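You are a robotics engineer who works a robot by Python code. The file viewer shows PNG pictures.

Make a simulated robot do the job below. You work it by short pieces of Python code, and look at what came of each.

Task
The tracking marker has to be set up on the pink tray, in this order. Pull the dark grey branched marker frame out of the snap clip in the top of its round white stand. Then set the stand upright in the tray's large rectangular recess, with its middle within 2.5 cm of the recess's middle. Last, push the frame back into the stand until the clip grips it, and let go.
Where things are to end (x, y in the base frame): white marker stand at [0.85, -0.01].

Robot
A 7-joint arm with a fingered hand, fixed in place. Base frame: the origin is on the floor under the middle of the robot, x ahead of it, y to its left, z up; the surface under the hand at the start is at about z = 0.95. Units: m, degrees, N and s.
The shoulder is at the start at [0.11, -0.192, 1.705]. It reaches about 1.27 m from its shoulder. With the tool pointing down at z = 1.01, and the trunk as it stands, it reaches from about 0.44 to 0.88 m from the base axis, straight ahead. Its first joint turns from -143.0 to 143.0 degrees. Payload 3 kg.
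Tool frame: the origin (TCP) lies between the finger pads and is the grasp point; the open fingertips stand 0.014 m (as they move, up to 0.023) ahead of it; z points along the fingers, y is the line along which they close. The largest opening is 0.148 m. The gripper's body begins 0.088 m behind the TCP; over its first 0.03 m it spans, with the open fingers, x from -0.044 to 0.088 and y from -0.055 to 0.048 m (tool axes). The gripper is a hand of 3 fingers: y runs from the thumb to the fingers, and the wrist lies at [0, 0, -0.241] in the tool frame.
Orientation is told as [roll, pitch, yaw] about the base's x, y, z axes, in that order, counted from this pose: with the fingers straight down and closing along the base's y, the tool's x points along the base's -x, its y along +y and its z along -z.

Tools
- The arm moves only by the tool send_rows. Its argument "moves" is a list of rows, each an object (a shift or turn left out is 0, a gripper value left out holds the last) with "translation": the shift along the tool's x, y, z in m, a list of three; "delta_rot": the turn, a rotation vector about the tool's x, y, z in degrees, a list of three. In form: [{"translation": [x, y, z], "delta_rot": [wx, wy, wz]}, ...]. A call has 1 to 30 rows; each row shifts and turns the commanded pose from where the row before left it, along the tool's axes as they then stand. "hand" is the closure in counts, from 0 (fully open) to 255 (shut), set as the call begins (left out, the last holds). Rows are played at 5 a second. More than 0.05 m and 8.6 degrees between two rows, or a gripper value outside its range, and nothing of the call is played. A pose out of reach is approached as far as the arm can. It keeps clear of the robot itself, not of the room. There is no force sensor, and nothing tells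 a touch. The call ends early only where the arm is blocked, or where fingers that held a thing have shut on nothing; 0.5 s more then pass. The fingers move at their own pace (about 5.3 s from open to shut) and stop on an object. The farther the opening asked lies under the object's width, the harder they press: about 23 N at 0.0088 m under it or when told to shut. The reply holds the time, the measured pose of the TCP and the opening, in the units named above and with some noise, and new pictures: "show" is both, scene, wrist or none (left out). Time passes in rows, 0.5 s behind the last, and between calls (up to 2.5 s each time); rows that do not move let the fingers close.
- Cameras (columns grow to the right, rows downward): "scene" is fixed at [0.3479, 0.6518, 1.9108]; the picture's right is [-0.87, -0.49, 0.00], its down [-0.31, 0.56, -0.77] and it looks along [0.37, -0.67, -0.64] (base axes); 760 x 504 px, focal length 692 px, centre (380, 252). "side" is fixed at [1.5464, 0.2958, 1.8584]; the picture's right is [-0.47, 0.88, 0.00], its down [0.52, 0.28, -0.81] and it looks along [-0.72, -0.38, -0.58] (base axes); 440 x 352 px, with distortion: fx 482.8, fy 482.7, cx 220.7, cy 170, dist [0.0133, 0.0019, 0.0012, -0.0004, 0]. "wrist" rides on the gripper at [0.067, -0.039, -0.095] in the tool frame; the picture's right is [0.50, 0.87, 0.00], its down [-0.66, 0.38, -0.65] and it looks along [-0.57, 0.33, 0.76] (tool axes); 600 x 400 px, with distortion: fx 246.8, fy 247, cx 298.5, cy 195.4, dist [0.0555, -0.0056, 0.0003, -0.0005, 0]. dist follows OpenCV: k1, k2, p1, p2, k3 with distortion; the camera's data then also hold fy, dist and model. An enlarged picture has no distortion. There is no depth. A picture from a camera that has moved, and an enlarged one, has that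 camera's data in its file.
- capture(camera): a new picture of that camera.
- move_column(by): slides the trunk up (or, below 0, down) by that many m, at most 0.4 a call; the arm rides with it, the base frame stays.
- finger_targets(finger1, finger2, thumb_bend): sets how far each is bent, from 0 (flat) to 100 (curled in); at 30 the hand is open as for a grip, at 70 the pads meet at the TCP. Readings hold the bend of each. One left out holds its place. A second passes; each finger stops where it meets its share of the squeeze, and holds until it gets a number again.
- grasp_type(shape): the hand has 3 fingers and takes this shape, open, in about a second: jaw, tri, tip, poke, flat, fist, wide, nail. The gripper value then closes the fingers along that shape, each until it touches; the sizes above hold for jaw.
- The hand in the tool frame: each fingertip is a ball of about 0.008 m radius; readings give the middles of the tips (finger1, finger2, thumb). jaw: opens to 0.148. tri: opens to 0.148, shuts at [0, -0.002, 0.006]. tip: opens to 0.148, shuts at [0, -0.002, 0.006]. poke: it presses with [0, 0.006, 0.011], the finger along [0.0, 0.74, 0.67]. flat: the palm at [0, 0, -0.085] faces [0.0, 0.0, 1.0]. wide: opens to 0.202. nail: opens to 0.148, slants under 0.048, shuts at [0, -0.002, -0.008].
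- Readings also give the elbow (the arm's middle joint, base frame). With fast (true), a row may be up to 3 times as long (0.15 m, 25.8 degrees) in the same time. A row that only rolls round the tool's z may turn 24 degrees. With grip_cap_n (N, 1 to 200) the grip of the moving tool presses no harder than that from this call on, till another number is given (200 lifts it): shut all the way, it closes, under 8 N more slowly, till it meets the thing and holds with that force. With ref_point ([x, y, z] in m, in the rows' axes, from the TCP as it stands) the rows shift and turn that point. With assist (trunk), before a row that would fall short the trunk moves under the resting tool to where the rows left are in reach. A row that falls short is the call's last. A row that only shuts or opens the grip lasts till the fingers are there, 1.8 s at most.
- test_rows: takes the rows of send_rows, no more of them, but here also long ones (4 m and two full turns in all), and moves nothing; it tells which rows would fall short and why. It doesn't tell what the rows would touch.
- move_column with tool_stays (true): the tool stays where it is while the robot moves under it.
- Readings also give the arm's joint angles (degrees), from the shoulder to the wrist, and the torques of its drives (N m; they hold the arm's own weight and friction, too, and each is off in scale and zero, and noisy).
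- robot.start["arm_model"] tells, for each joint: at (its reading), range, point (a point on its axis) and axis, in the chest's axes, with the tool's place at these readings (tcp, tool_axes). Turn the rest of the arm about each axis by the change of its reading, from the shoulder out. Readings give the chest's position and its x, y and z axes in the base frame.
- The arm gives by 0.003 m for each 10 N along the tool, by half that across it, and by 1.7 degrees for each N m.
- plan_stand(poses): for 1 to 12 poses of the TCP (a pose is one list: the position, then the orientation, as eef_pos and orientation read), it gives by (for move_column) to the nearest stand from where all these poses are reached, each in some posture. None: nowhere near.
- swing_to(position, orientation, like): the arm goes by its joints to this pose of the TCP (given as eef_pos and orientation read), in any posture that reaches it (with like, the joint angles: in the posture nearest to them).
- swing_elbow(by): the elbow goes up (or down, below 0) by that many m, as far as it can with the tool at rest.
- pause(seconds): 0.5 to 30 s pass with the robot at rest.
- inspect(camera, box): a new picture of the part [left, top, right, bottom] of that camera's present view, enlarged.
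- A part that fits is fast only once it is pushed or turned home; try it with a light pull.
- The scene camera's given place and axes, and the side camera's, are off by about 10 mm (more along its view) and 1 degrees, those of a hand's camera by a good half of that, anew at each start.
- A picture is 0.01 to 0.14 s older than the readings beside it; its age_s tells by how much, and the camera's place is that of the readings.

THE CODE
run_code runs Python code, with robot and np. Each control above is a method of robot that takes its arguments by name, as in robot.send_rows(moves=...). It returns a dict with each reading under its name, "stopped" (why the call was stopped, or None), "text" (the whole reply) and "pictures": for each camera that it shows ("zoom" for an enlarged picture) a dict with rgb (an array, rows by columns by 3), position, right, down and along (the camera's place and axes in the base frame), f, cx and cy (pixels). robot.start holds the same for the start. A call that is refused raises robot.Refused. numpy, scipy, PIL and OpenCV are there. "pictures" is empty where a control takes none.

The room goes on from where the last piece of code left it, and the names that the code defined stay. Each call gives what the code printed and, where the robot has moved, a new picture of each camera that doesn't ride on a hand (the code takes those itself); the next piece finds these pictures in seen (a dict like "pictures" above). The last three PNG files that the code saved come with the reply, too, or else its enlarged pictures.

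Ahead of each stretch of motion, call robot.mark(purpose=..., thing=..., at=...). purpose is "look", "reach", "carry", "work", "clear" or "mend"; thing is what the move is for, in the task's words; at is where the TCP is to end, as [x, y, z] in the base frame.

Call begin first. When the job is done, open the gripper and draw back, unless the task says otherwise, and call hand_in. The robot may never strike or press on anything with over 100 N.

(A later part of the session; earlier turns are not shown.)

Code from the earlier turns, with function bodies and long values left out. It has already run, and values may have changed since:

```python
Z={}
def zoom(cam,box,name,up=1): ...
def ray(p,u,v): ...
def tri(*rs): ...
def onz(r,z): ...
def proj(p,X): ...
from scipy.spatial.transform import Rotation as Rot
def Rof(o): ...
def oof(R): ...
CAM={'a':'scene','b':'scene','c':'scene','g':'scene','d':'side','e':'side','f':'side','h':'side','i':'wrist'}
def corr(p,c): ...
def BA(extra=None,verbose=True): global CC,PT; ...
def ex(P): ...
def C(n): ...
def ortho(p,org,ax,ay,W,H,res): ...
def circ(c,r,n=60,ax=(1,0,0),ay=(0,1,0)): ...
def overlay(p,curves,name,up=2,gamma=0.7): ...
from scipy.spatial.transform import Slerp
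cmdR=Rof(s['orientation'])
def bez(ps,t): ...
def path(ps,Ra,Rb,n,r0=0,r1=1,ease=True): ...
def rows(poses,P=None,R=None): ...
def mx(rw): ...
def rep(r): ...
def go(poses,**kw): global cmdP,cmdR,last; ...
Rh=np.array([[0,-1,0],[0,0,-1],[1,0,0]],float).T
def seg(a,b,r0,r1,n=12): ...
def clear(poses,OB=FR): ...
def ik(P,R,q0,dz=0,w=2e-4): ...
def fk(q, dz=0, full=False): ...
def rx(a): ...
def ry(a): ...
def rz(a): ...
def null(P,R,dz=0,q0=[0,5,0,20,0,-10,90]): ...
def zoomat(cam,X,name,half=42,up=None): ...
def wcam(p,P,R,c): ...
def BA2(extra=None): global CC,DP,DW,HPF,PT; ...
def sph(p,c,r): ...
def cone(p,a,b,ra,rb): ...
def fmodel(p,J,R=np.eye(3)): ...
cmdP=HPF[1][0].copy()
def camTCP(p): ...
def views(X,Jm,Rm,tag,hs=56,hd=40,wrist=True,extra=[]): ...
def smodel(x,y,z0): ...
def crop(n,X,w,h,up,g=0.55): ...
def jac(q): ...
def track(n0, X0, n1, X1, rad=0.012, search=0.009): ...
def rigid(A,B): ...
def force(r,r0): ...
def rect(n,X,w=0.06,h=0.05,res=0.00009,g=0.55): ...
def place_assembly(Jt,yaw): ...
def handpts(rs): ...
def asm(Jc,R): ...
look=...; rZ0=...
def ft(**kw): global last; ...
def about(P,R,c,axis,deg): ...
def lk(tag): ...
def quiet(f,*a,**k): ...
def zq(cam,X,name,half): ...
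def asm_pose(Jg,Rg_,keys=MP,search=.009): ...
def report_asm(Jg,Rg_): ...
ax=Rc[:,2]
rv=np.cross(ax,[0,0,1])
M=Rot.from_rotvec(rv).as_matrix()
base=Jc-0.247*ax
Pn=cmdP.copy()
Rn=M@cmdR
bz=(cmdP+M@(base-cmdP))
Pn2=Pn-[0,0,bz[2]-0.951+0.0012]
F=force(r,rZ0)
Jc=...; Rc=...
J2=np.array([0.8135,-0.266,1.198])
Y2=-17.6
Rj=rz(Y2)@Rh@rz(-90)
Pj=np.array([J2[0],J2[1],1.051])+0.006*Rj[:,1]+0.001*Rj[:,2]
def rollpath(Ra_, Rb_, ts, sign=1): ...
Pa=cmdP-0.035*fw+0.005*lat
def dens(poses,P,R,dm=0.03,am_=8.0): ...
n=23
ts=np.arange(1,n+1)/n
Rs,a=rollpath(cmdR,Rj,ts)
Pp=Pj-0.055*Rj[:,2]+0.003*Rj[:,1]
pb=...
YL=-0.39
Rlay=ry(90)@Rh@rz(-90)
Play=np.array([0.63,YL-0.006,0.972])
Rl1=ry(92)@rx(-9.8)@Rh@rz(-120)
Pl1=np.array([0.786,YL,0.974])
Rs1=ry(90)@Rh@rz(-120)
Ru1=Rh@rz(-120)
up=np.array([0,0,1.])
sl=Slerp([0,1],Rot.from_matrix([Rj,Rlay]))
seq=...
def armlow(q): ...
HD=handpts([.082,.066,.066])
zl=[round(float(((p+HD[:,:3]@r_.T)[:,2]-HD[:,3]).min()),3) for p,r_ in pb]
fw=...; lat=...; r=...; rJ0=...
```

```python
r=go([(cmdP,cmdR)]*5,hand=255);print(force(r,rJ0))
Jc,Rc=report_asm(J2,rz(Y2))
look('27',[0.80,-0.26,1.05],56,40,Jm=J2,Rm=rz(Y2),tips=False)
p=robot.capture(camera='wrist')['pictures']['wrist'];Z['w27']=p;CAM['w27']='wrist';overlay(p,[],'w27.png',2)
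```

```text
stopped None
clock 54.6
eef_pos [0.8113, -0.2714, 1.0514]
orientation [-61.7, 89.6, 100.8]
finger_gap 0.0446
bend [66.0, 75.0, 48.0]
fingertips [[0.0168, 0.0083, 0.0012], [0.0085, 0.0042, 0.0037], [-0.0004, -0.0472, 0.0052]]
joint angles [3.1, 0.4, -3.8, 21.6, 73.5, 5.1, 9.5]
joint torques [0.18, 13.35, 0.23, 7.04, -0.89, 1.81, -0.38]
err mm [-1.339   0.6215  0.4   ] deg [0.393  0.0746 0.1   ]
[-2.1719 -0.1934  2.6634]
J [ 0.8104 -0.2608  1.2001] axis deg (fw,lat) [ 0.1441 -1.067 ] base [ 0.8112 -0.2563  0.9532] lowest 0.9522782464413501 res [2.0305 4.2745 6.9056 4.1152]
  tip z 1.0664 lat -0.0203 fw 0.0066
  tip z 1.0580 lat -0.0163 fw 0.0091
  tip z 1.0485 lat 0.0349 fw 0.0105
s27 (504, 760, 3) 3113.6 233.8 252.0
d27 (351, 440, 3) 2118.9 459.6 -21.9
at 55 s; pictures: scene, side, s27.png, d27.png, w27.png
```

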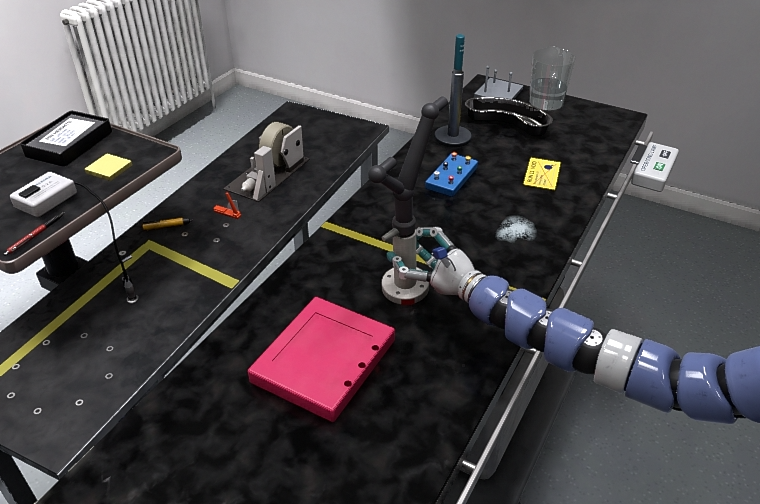

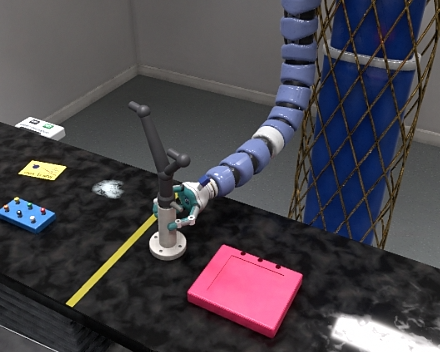

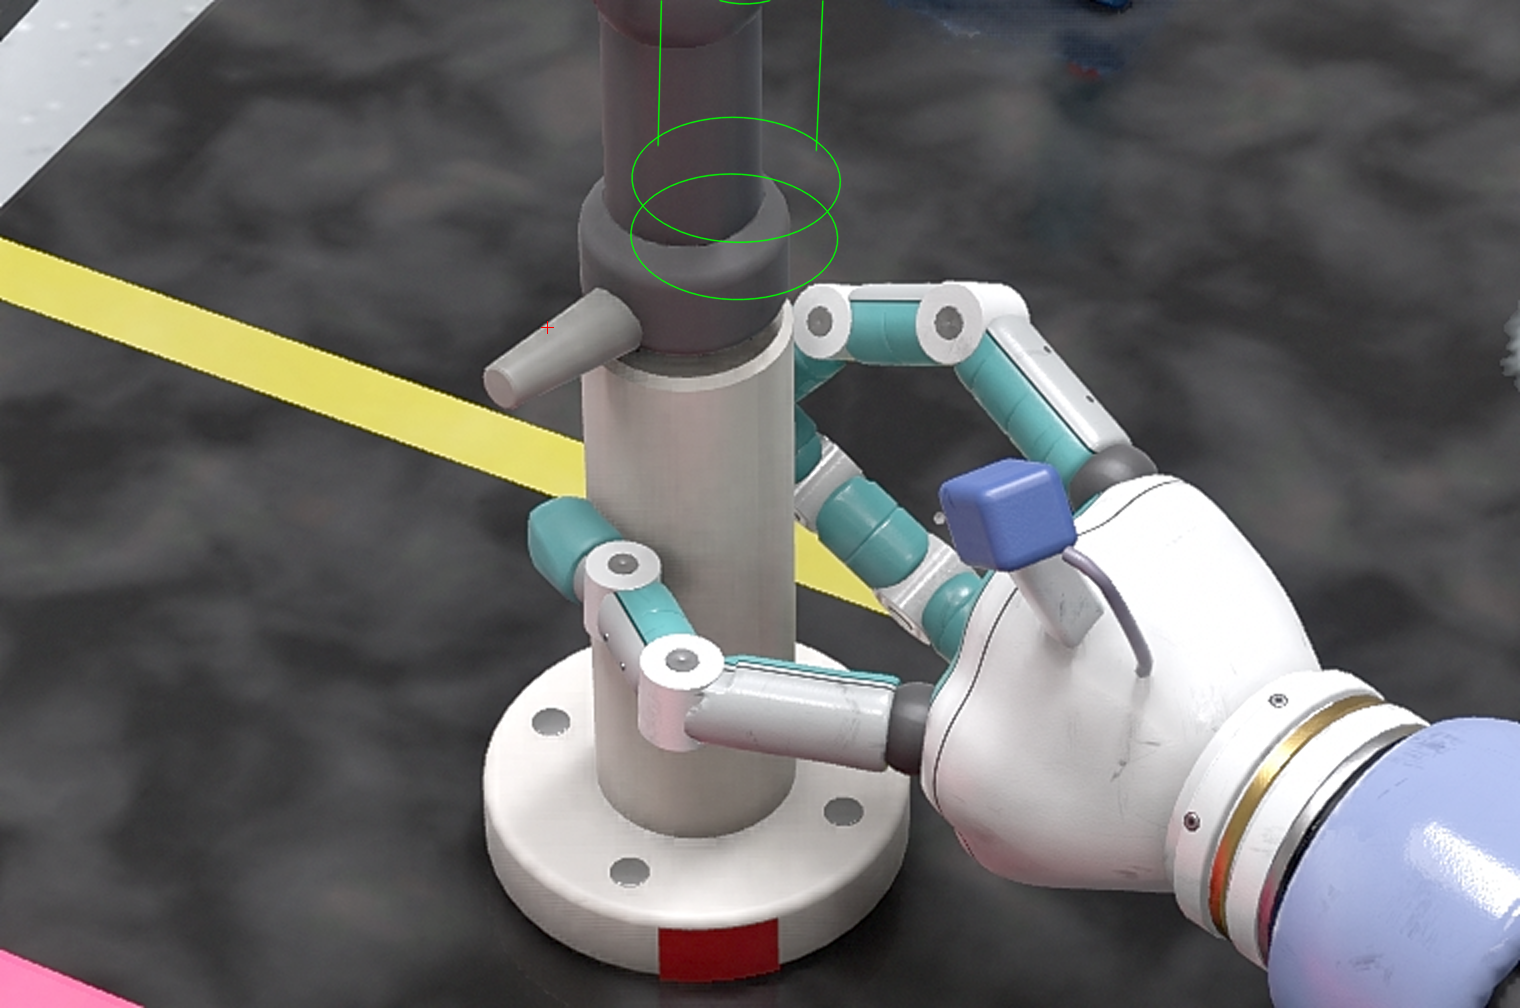

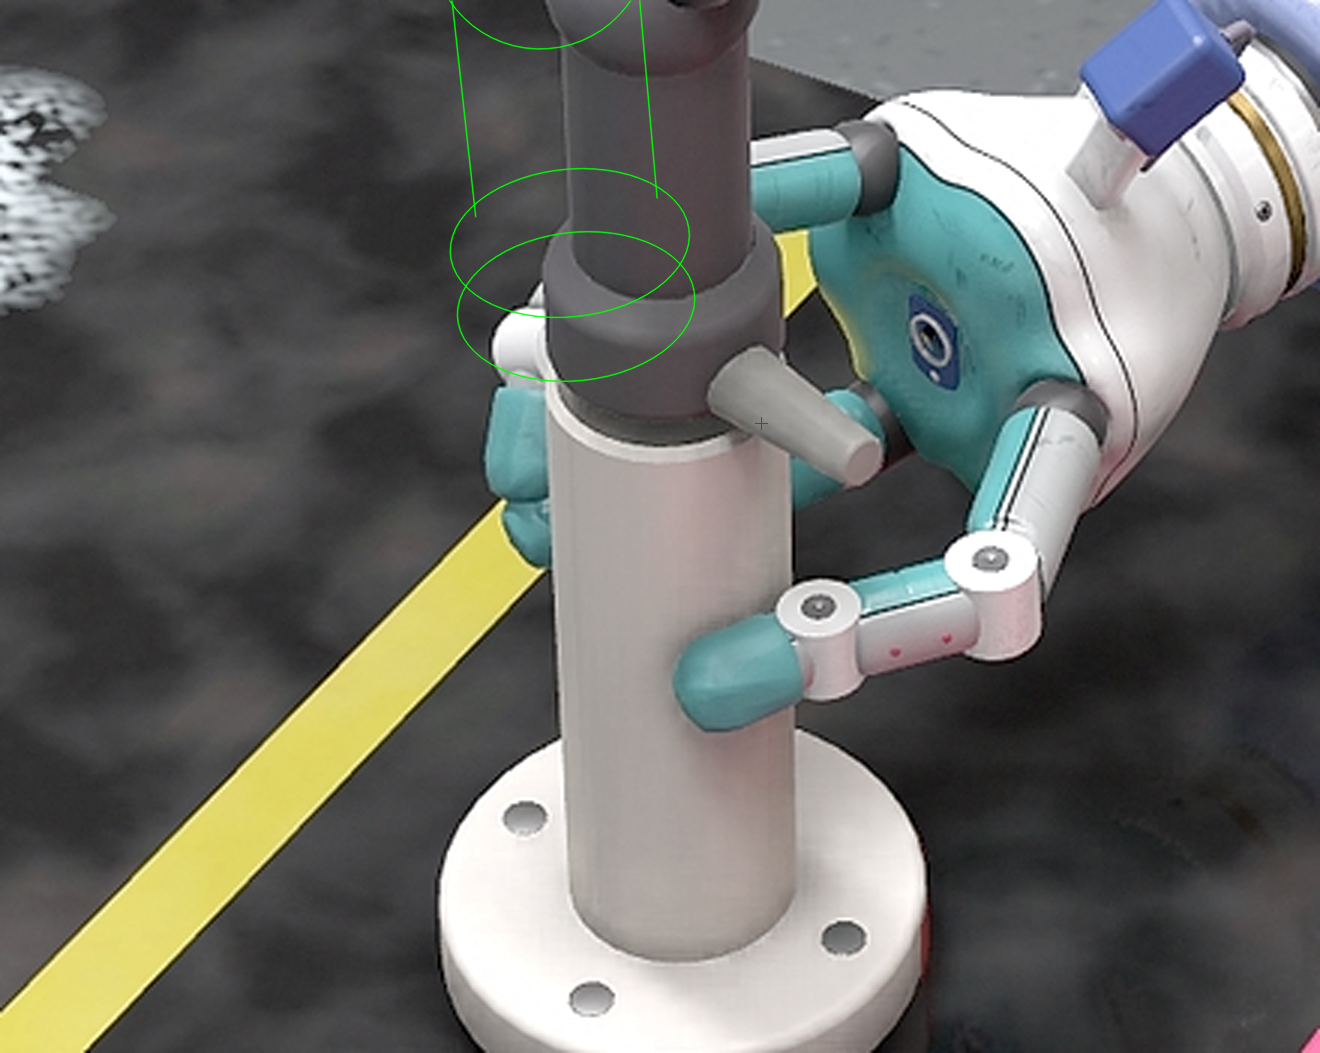

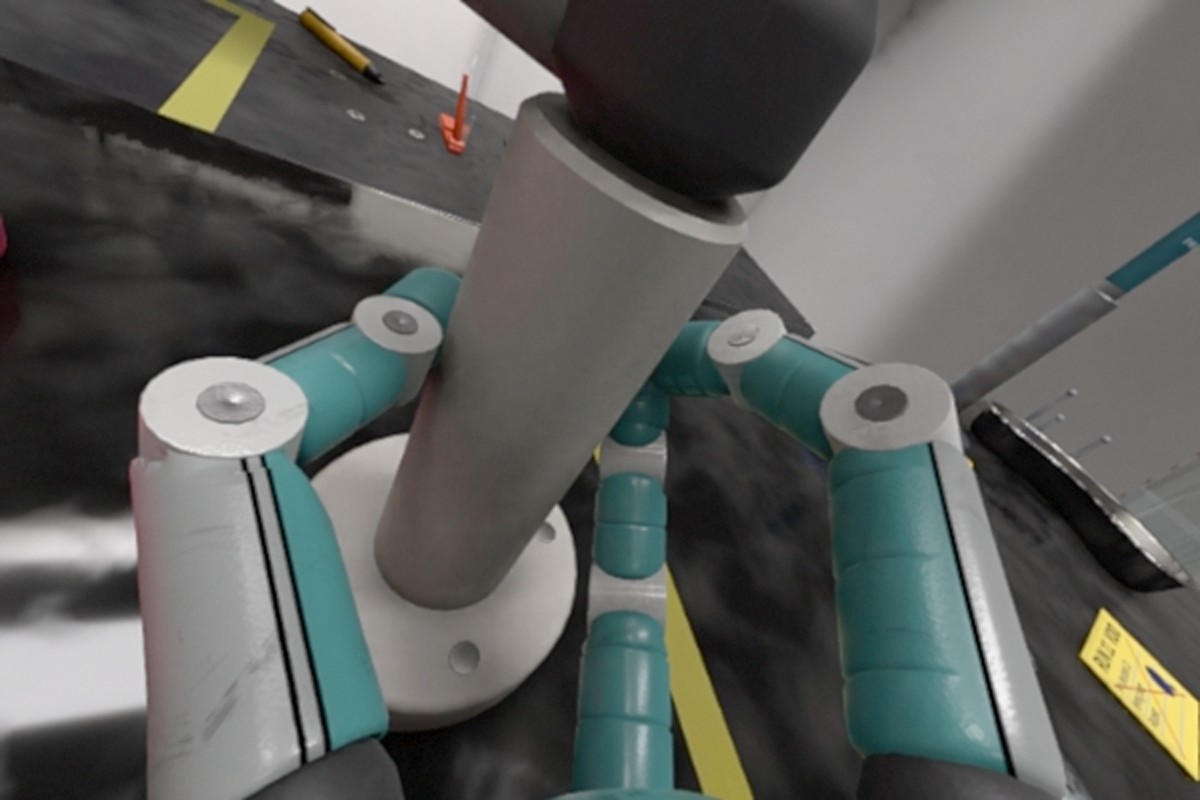

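```python
r=ft(finger1=47,finger2=47,thumb_bend=46)
Jc,Rc,e=asm_pose(J2+0.008*lat,rz(Y2),search=.014);print(Jc,e)
Jc,Rc=report_asm(Jc,Rc);print(Rot.from_matrix(Rc).as_euler('xyz',degrees=True))
look('28',[0.80,-0.26,1.05],56,40,Jm=Jc,Rm=Rc)
p=robot.capture(camera='wrist')['pictures']['wrist'];overlay(p,[],'w28.png',2)
```

```text
{'finger1': 47, 'finger2': 47, 'thumb_bend': 46} -> None 56.0 [47.0, 62.0, 46.0] [51.0, 21.5, 53.1] [[0.0438, 0.0262, 0.0051], [-0.0182, 0.0115, 0.0049], [-0.0002, -0.0531, 0.006]] F [-1.9294  5.4393  4.0102]
[ 0.8125 -0.25    1.1978] [0.141  0.3175 0.5849 0.2068]
J [ 0.8125 -0.25    1.1978] axis deg (fw,lat) [-0.0606  0.0264] base [ 0.8127 -0.2502  0.9508] lowest 0.9507784100587494 res [0.2016 0.3102 0.5894 0.1688]
  tip z 1.0954 lat -0.0469 fw 0.0112
  tip z 1.0334 lat -0.0322 fw 0.0108
  tip z 1.0514 lat 0.0324 fw 0.0119
[ -0.0318  -0.0579 -12.3961]
s28 (504, 760, 3) 3113.6 233.8 252.0
d28 (351, 440, 3) 2118.9 459.6 -21.9
at 56 s; pictures: scene, side, s28.png, d28.png, w28.png
```

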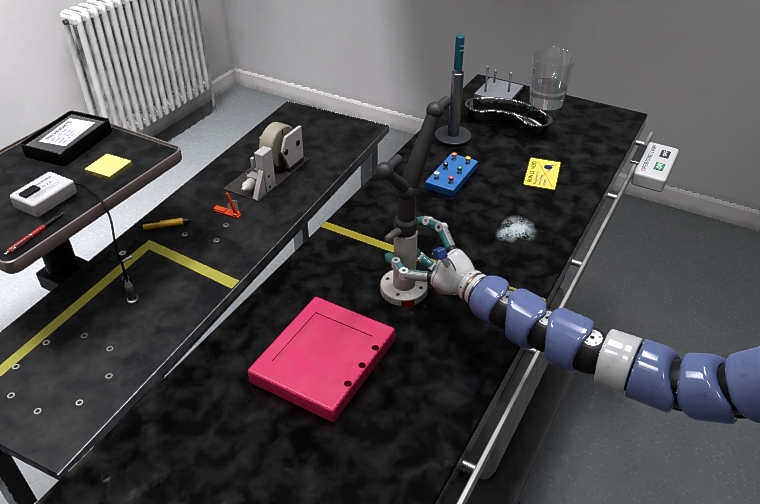

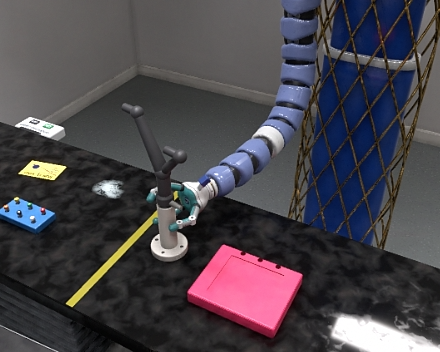

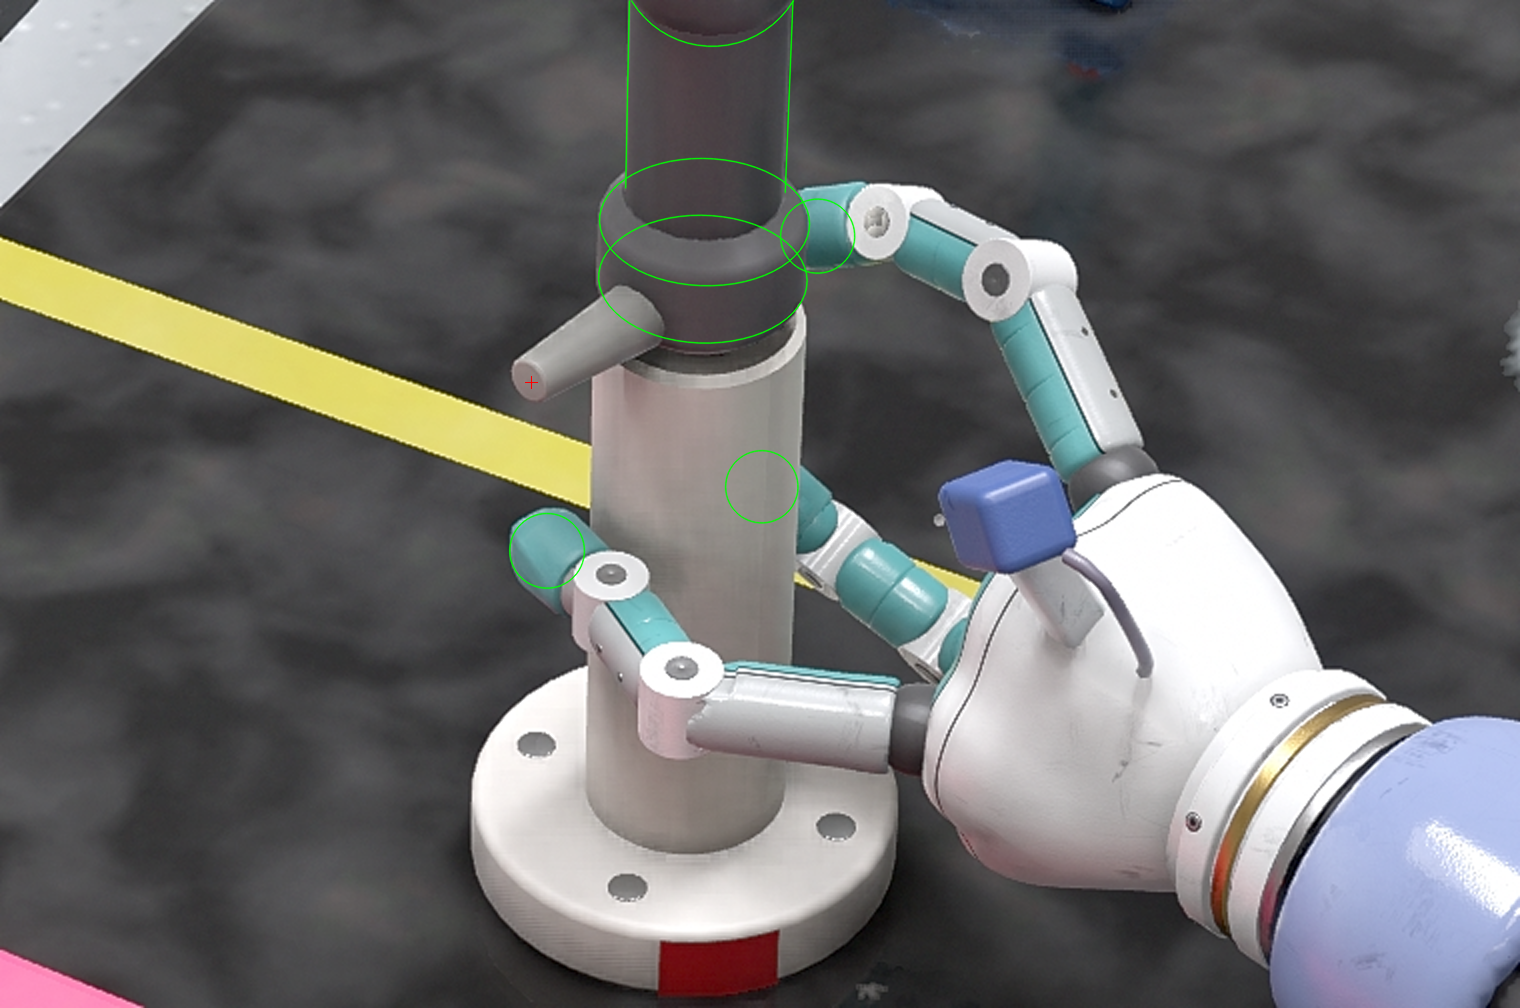

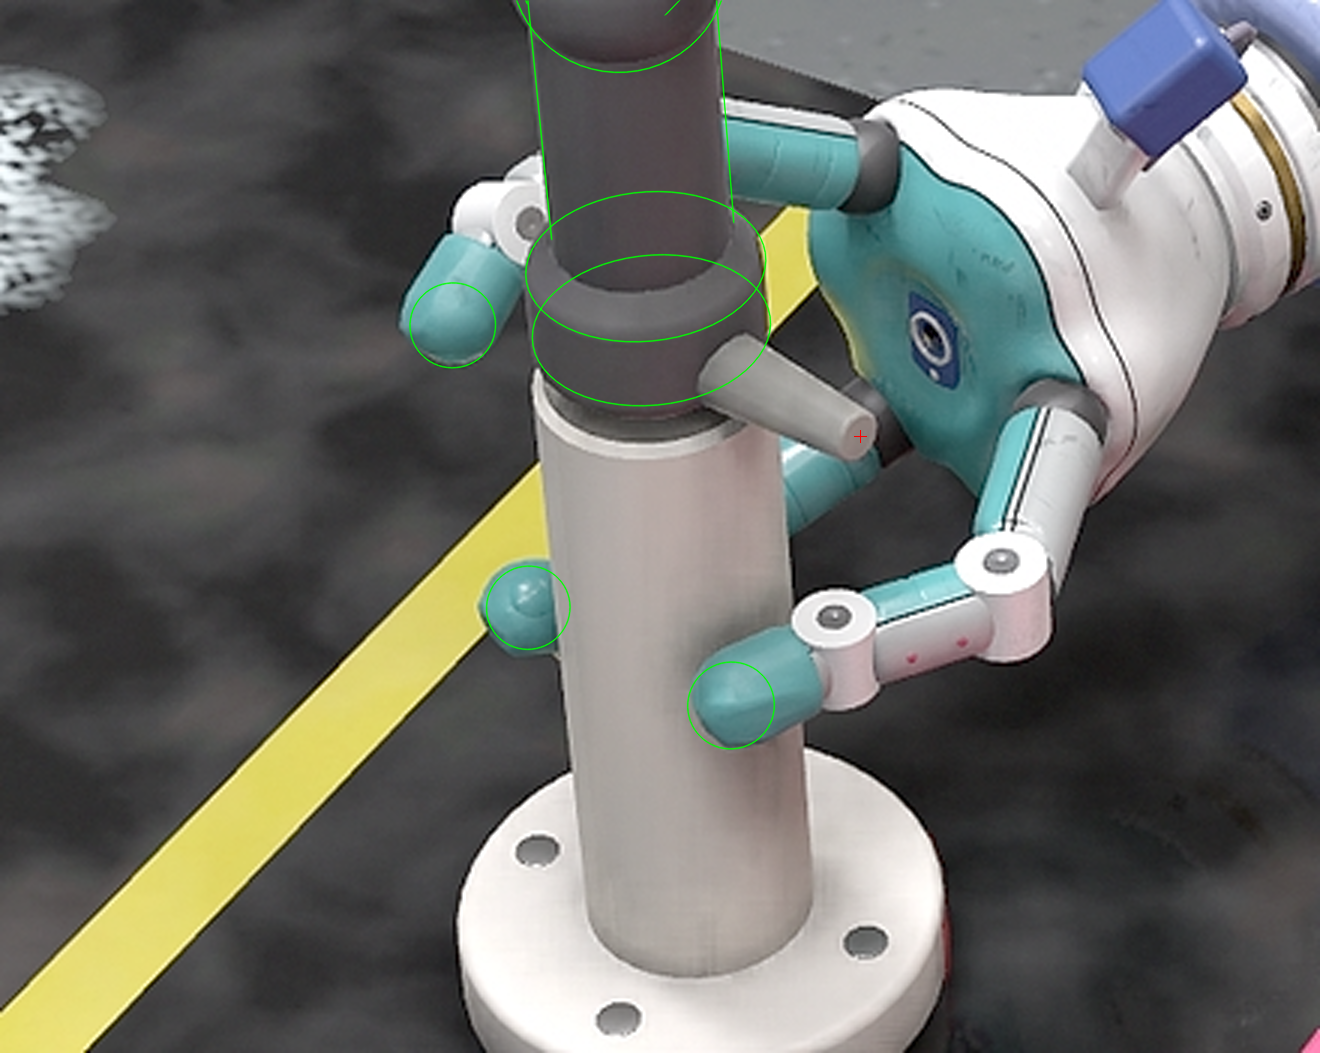

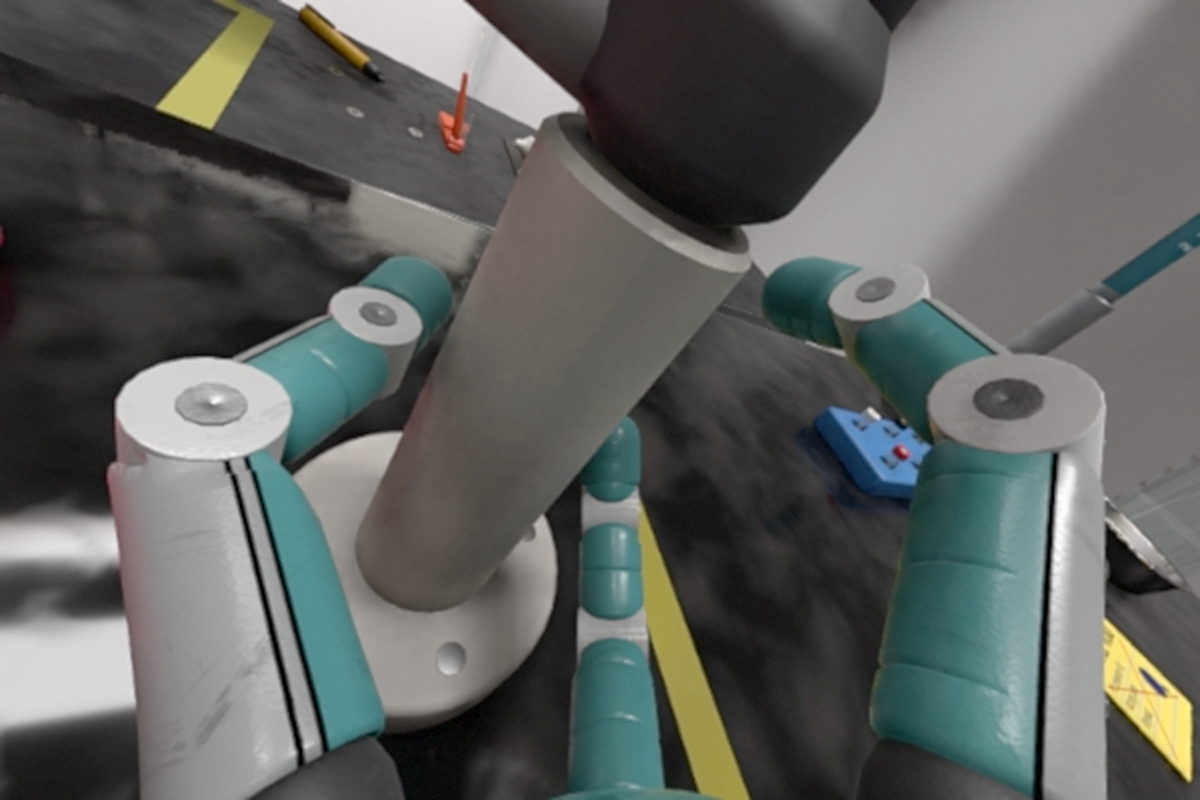

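```python
r=ft(finger2=47)
J2=Jc.copy();Y2=-12.4
Rj=rz(Y2)@Rh@rz(-90);fw=Rj[:,2].copy();lat=rz(Y2)@np.array([0,1.,0])
Pj=np.array([J2[0],J2[1],1.049])+0.0035*Rj[:,1]+0.000*Rj[:,2]
if abs(r['bend'][1]-47)<=1:
    r=go(path([cmdP,Pj],cmdR,Rj,4));rJ0=r;rZ0=r
    r=ft(thumb_bend=63)
    Jc,Rc,e=asm_pose(J2-0.004*lat,rz(Y2),search=.014)
    Jc,Rc=report_asm(Jc,Rc)
p=robot.capture(camera='wrist')['pictures']['wrist'];overlay(p,[],'w28.png',2)
```

```text
{'finger2': 47} -> None 57.0 [47.0, 47.0, 46.0] [51.0, 50.4, 51.7] [[0.0438, 0.0262, 0.0051], [-0.0439, 0.0248, 0.0065], [-0.0012, -0.0517, 0.0061]] F [-0.856   5.084   3.9536]
stopped None
clock 58.4
eef_pos [0.8094, -0.2539, 1.0479]
orientation [-138.0, 89.7, 29.6]
finger_gap 0.0745
bend [47.0, 47.0, 46.0]
fingertips [[0.0438, 0.0262, 0.0051], [-0.0439, 0.0248, 0.0065], [-0.0012, -0.0517, 0.0061]]
joint angles [1.0, 0.1, -1.6, 21.8, 73.9, 4.0, 13.3]
joint torques [-1.6, 11.5, -2.19, 5.08, -0.33, -0.55, 0.11]
err mm [-2.3236 -0.5151 -1.1   ] deg [ 0.1482 -0.2608 -0.    ]
{'thumb_bend': 63} -> None 59.8 [46.0, 46.0, 63.0] [53.2, 53.2, 22.0] [[0.0443, 0.0294, 0.0055], [-0.0441, 0.0298, 0.0062], [-0.0002, -0.022, 0.008]] F [-2.6128 -3.8271  3.2067]
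J [ 0.8109 -0.2567  1.1978] axis deg (fw,lat) [-0.0574  0.0202] base [ 0.8111 -0.2569  0.9508] lowest 0.9507618296733482 res [0.2306 0.2944 0.6572 0.204 ]
  tip z 1.0921 lat -0.0268 fw 0.0045
  tip z 1.0037 lat -0.0270 fw 0.0052
  tip z 1.0477 lat 0.0247 fw 0.0069
at 60 s; pictures: scene, side, w28.png
```

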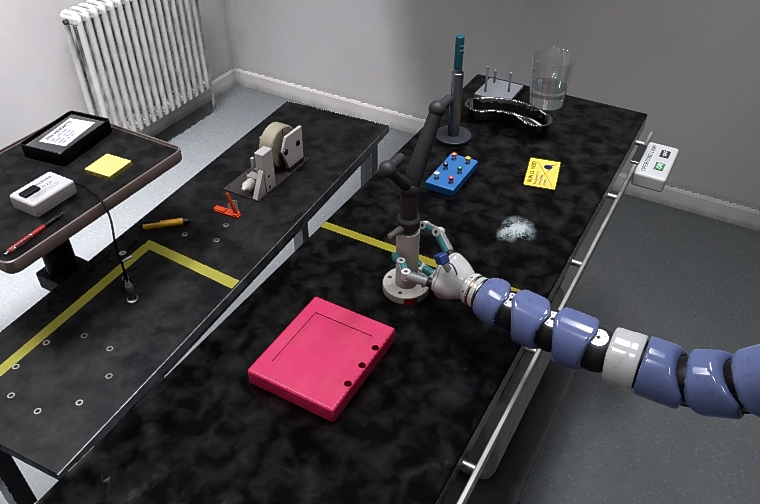

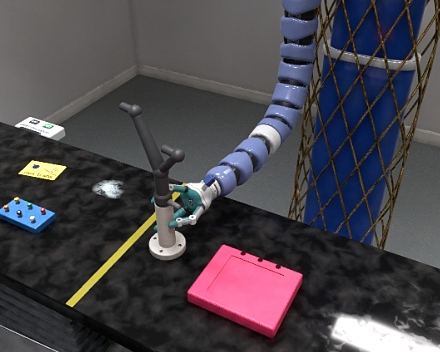

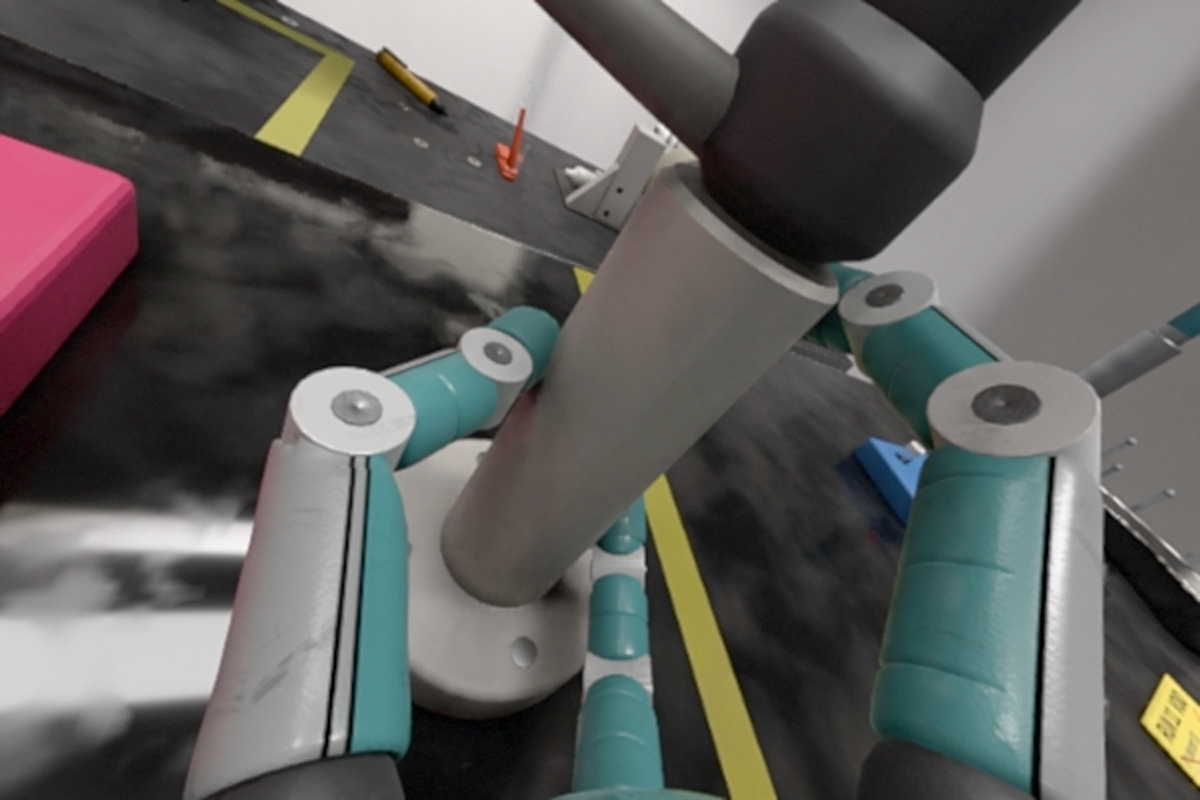

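```python
r=ft(thumb_bend=66)
Jc,Rc=report_asm(Jc,Rc)
relJ=cmdR.T@(Jc-cmdP);relR=cmdR.T@Rc
def hand_for(G,Rasm,zs=0.098):
    Rh_=Rasm@relR.T;Jt=G+(0.247-zs)*Rasm[:,2];return Jt-Rh_@relJ,Rh_
G0=Jc-(0.247-0.098)*Rc[:,2];y0=Rot.from_matrix(Rc).as_euler('xyz',degrees=True)[2];Rc0=Rc.copy()
def laypose(th,lift=0.014):
    t=th/90;G=G0*(1-t)+np.array([0.665,YL,0])*t
    G[2]=0.951+0.098*np.cos(np.radians(th))+0.048*np.sin(np.radians(th))+lift
    return G,rz(y0*(1-t))@ry(th)
ths=[0,1.5,5,10,16,22,28,34,40,46,51,54,55]
pc=[hand_for(*laypose(th,lf)) for th,lf in zip(ths,[.005,.011]+[.014]*11)]
rest=[hand_for(*laypose(th)) for th in (62,69,76,83,90)]+[hand_for(np.array([.625,YL,z]),ry(90)) for z in (1.01,.973)]
print(mx(rows(pc)));t=robot.test_rows(moves=rows(pc+rest))['text'];print(t)
if t.startswith('every'):
    robot.mark(purpose='mend',thing='white marker stand',at=[float(a) for a in rest[-1][0]])
    r=go(pc,show='wrist')
    Je,Re=cmdP+cmdR@relJ,cmdR@relR
    def amodel(p,Jm,Rm): return fmodel(p,Jm,Rm)+[circ(Jm+Rm@[0,0,z-.247],r_,60,Rm[:,0],Rm[:,1]) for z,r_ in ((0.002,0.0478),(0.020,0.0475),(0.153,0.0222))]
    def look2(tag,Jm,Rm,zs=.17,hs=84,hd=60,model=None):
        X=Jm+Rm@[0,0,zs-.247];model=model or amodel
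        zq('scene',X,'s'+tag,hs);zq('side',X,'d'+tag,hd)
        for n,up in (('s'+tag,2),('d'+tag,3)): overlay(C(n),model(C(n),Jm,Rm),n+'.png',up)
        p=robot.capture(camera='wrist')['pictures']['wrist'];Z['w'+tag]=p;CAM['w'+tag]='wrist';overlay(p,[],'w'+tag+'.png',2)
    look2('29',Je,Re)
```

```text
{'thumb_bend': 66} -> None 61.2 [45.0, 45.0, 64.0] [55.3, 55.1, 21.7] [[0.045, 0.0321, 0.0063], [-0.0449, 0.032, 0.0073], [-0.0009, -0.0217, 0.0075]] F [ 2.938  -4.1784 -0.6404]
J [ 0.8108 -0.2582  1.1978] axis deg (fw,lat) [-0.0525 -0.0171] base [ 0.811  -0.2582  0.9508] lowest 0.9507357477138855 res [0.2545 0.3543 0.5867 0.132 ]
  tip z 1.0930 lat -0.0279 fw 0.0047
  tip z 1.0031 lat -0.0277 fw 0.0057
  tip z 1.0471 lat 0.0260 fw 0.0060
(np.float64(0.01354570331043417), np.float64(6.053196660770354))
every row is in reach
fingertips at the last pose, as now bent (base frame): [[0.668, -0.417, 0.967], [0.578, -0.417, 0.967], [0.623, -0.363, 0.965]]
stopped None
clock 64.9
eef_pos [0.7208, -0.3351, 1.0609]
orientation [0.4, 34.7, 175.5]
finger_gap 0.0535
bend [46.0, 45.0, 64.0]
fingertips [[0.0434, 0.0316, 0.0068], [-0.0451, 0.0301, 0.0078], [-0.0009, -0.0217, 0.0075]]
joint angles [23.2, 2.4, -27.2, 31.9, -38.0, -31.1, 44.7]
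joint torques [-0.28, 21.11, -5.39, 6.51, 1.58, 3.66, 0.03]
err mm [-1.3975 -1.2162  0.0654] deg [0.0157 0.2469 0.1499]
at 65 s; pictures: scene, side, s29.png, d29.png, w29.png
```

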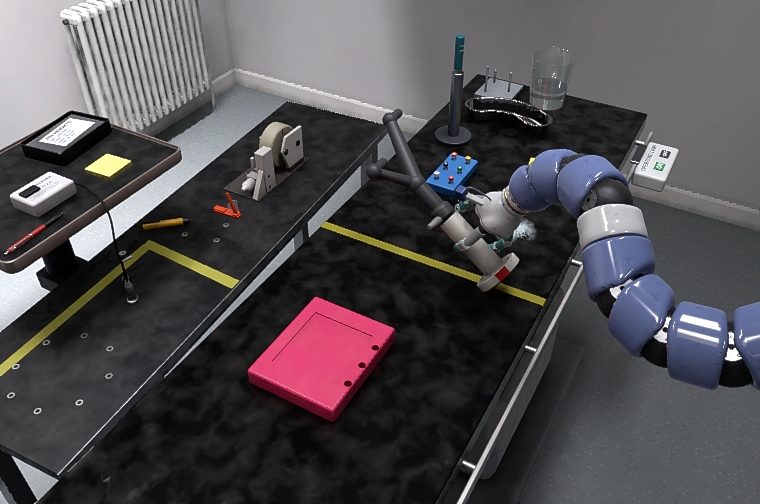

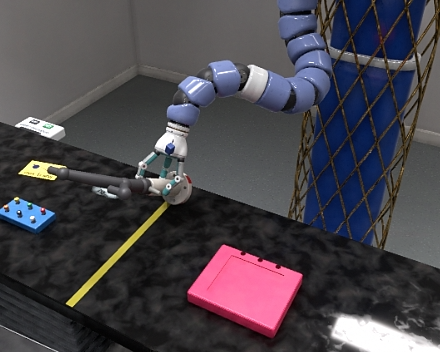

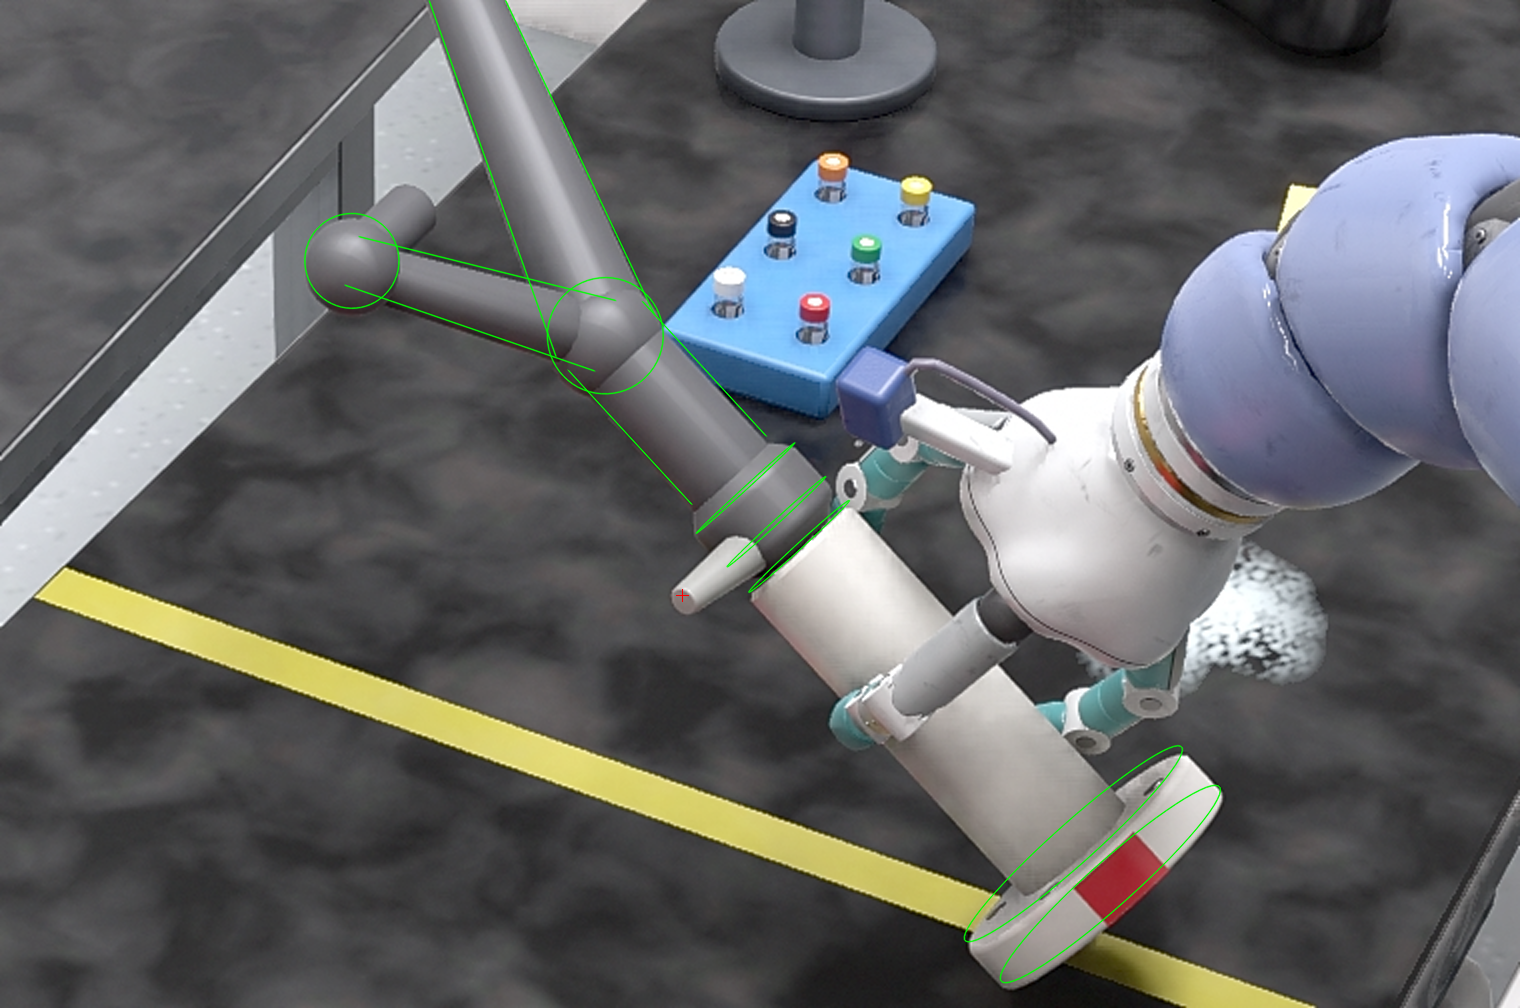

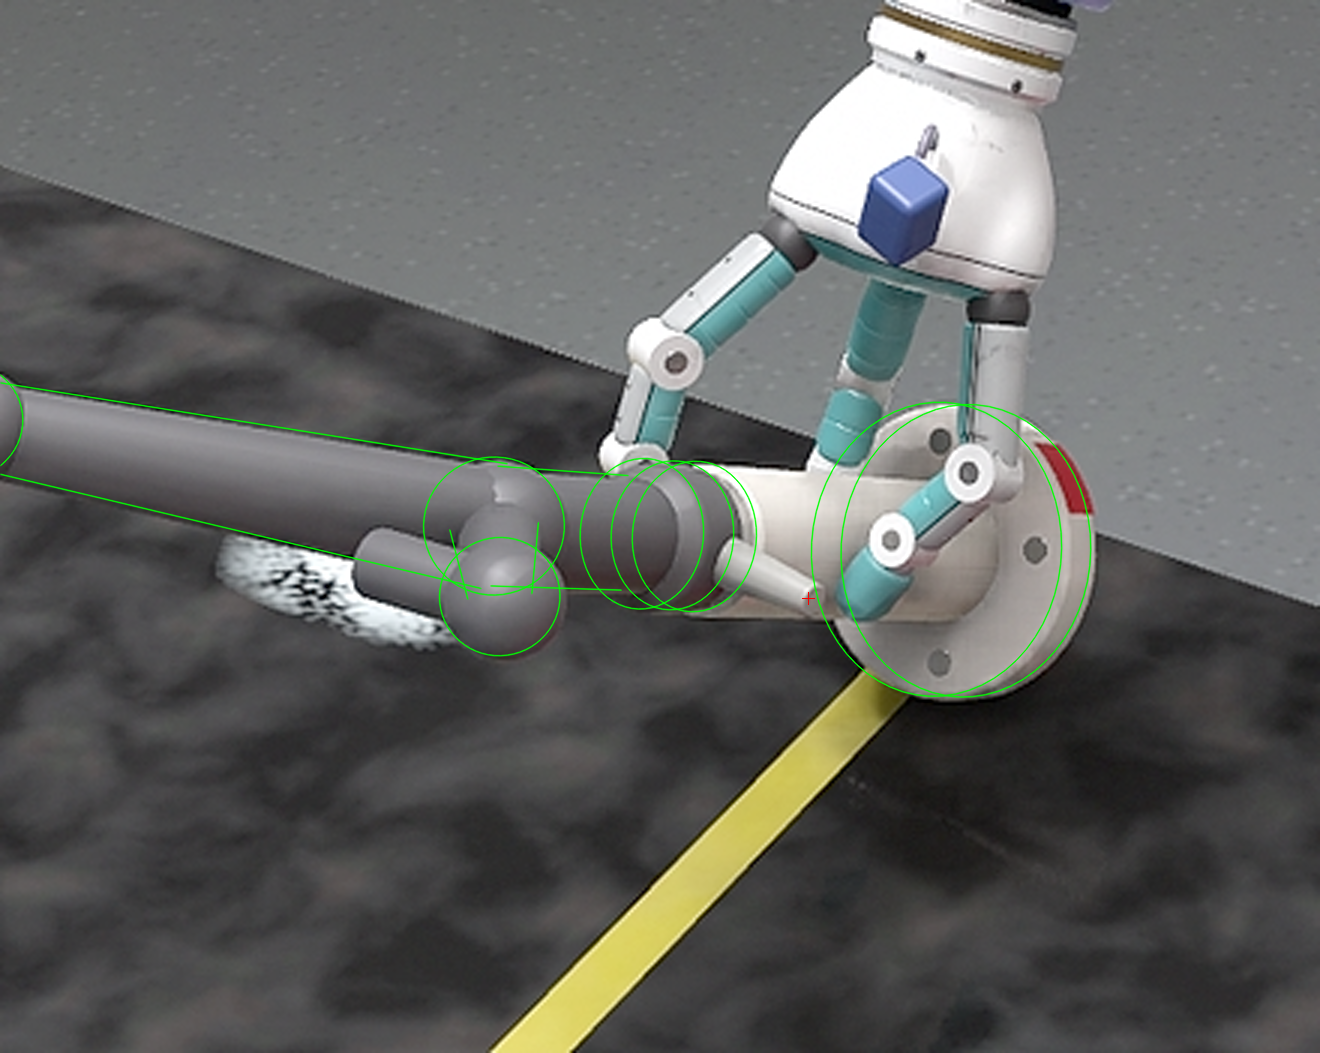

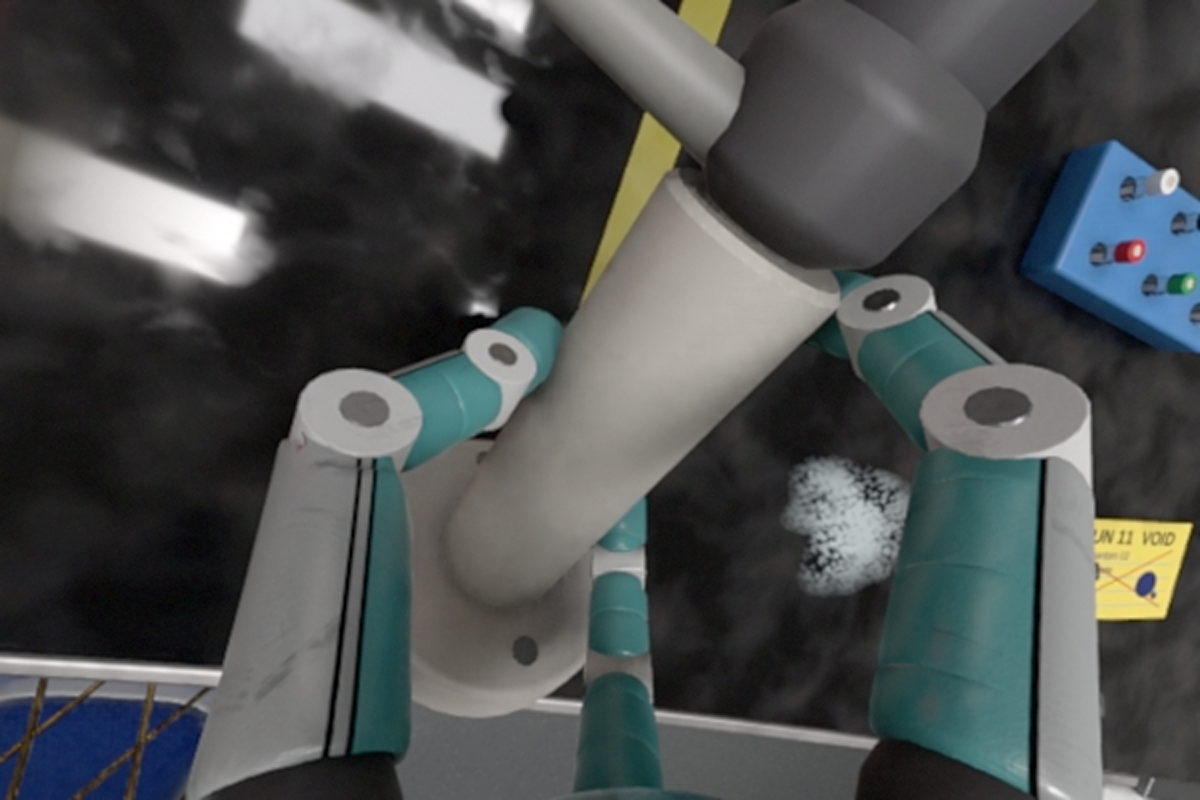

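```python
pc=[]
for th,dx in zip((57,62,68,74,80,85,88.5,90,90,90),(0,0,.001,.003,.007,.013,.021,.029,.036,.04)):
    G,Rm=laypose(th,0.014-0.007*dx/.04);G[0]-=dx;pc.append(hand_for(G,Rm))
r=go(pc,show='wrist');rL0=r
Je,Re=cmdP+cmdR@relJ,cmdR@relR;print(Je)
edge=[np.array([[0.552,-0.55,0.949],[0.552,-0.25,0.949]])]
look2('30',Je,Re,zs=.12,hs=70,hd=50,model=lambda p,J_,R_:amodel(p,J_,R_)+edge)
```

```text
stopped None
clock 67.3
eef_pos [0.6237, -0.3856, 1.0072]
orientation [0.3, 0.1, -179.9]
finger_gap 0.0535
bend [45.0, 45.0, 64.0]
fingertips [[0.0439, 0.031, 0.0072], [-0.0451, 0.0301, 0.0078], [-0.0009, -0.0217, 0.0075]]
joint angles [38.8, 5.6, -31.0, 25.9, -66.7, -37.4, 37.9]
joint torques [-0.07, 21.42, -8.09, 4.91, 0.03, 1.38, 0.07]
err mm [-1.5178 -0.4842  0.9803] deg [ 0.0835 -0.1525  0.0833]
[ 0.774 -0.39   1.006]
at 67 s; pictures: scene, side, s30.png, d30.png, w30.png
```

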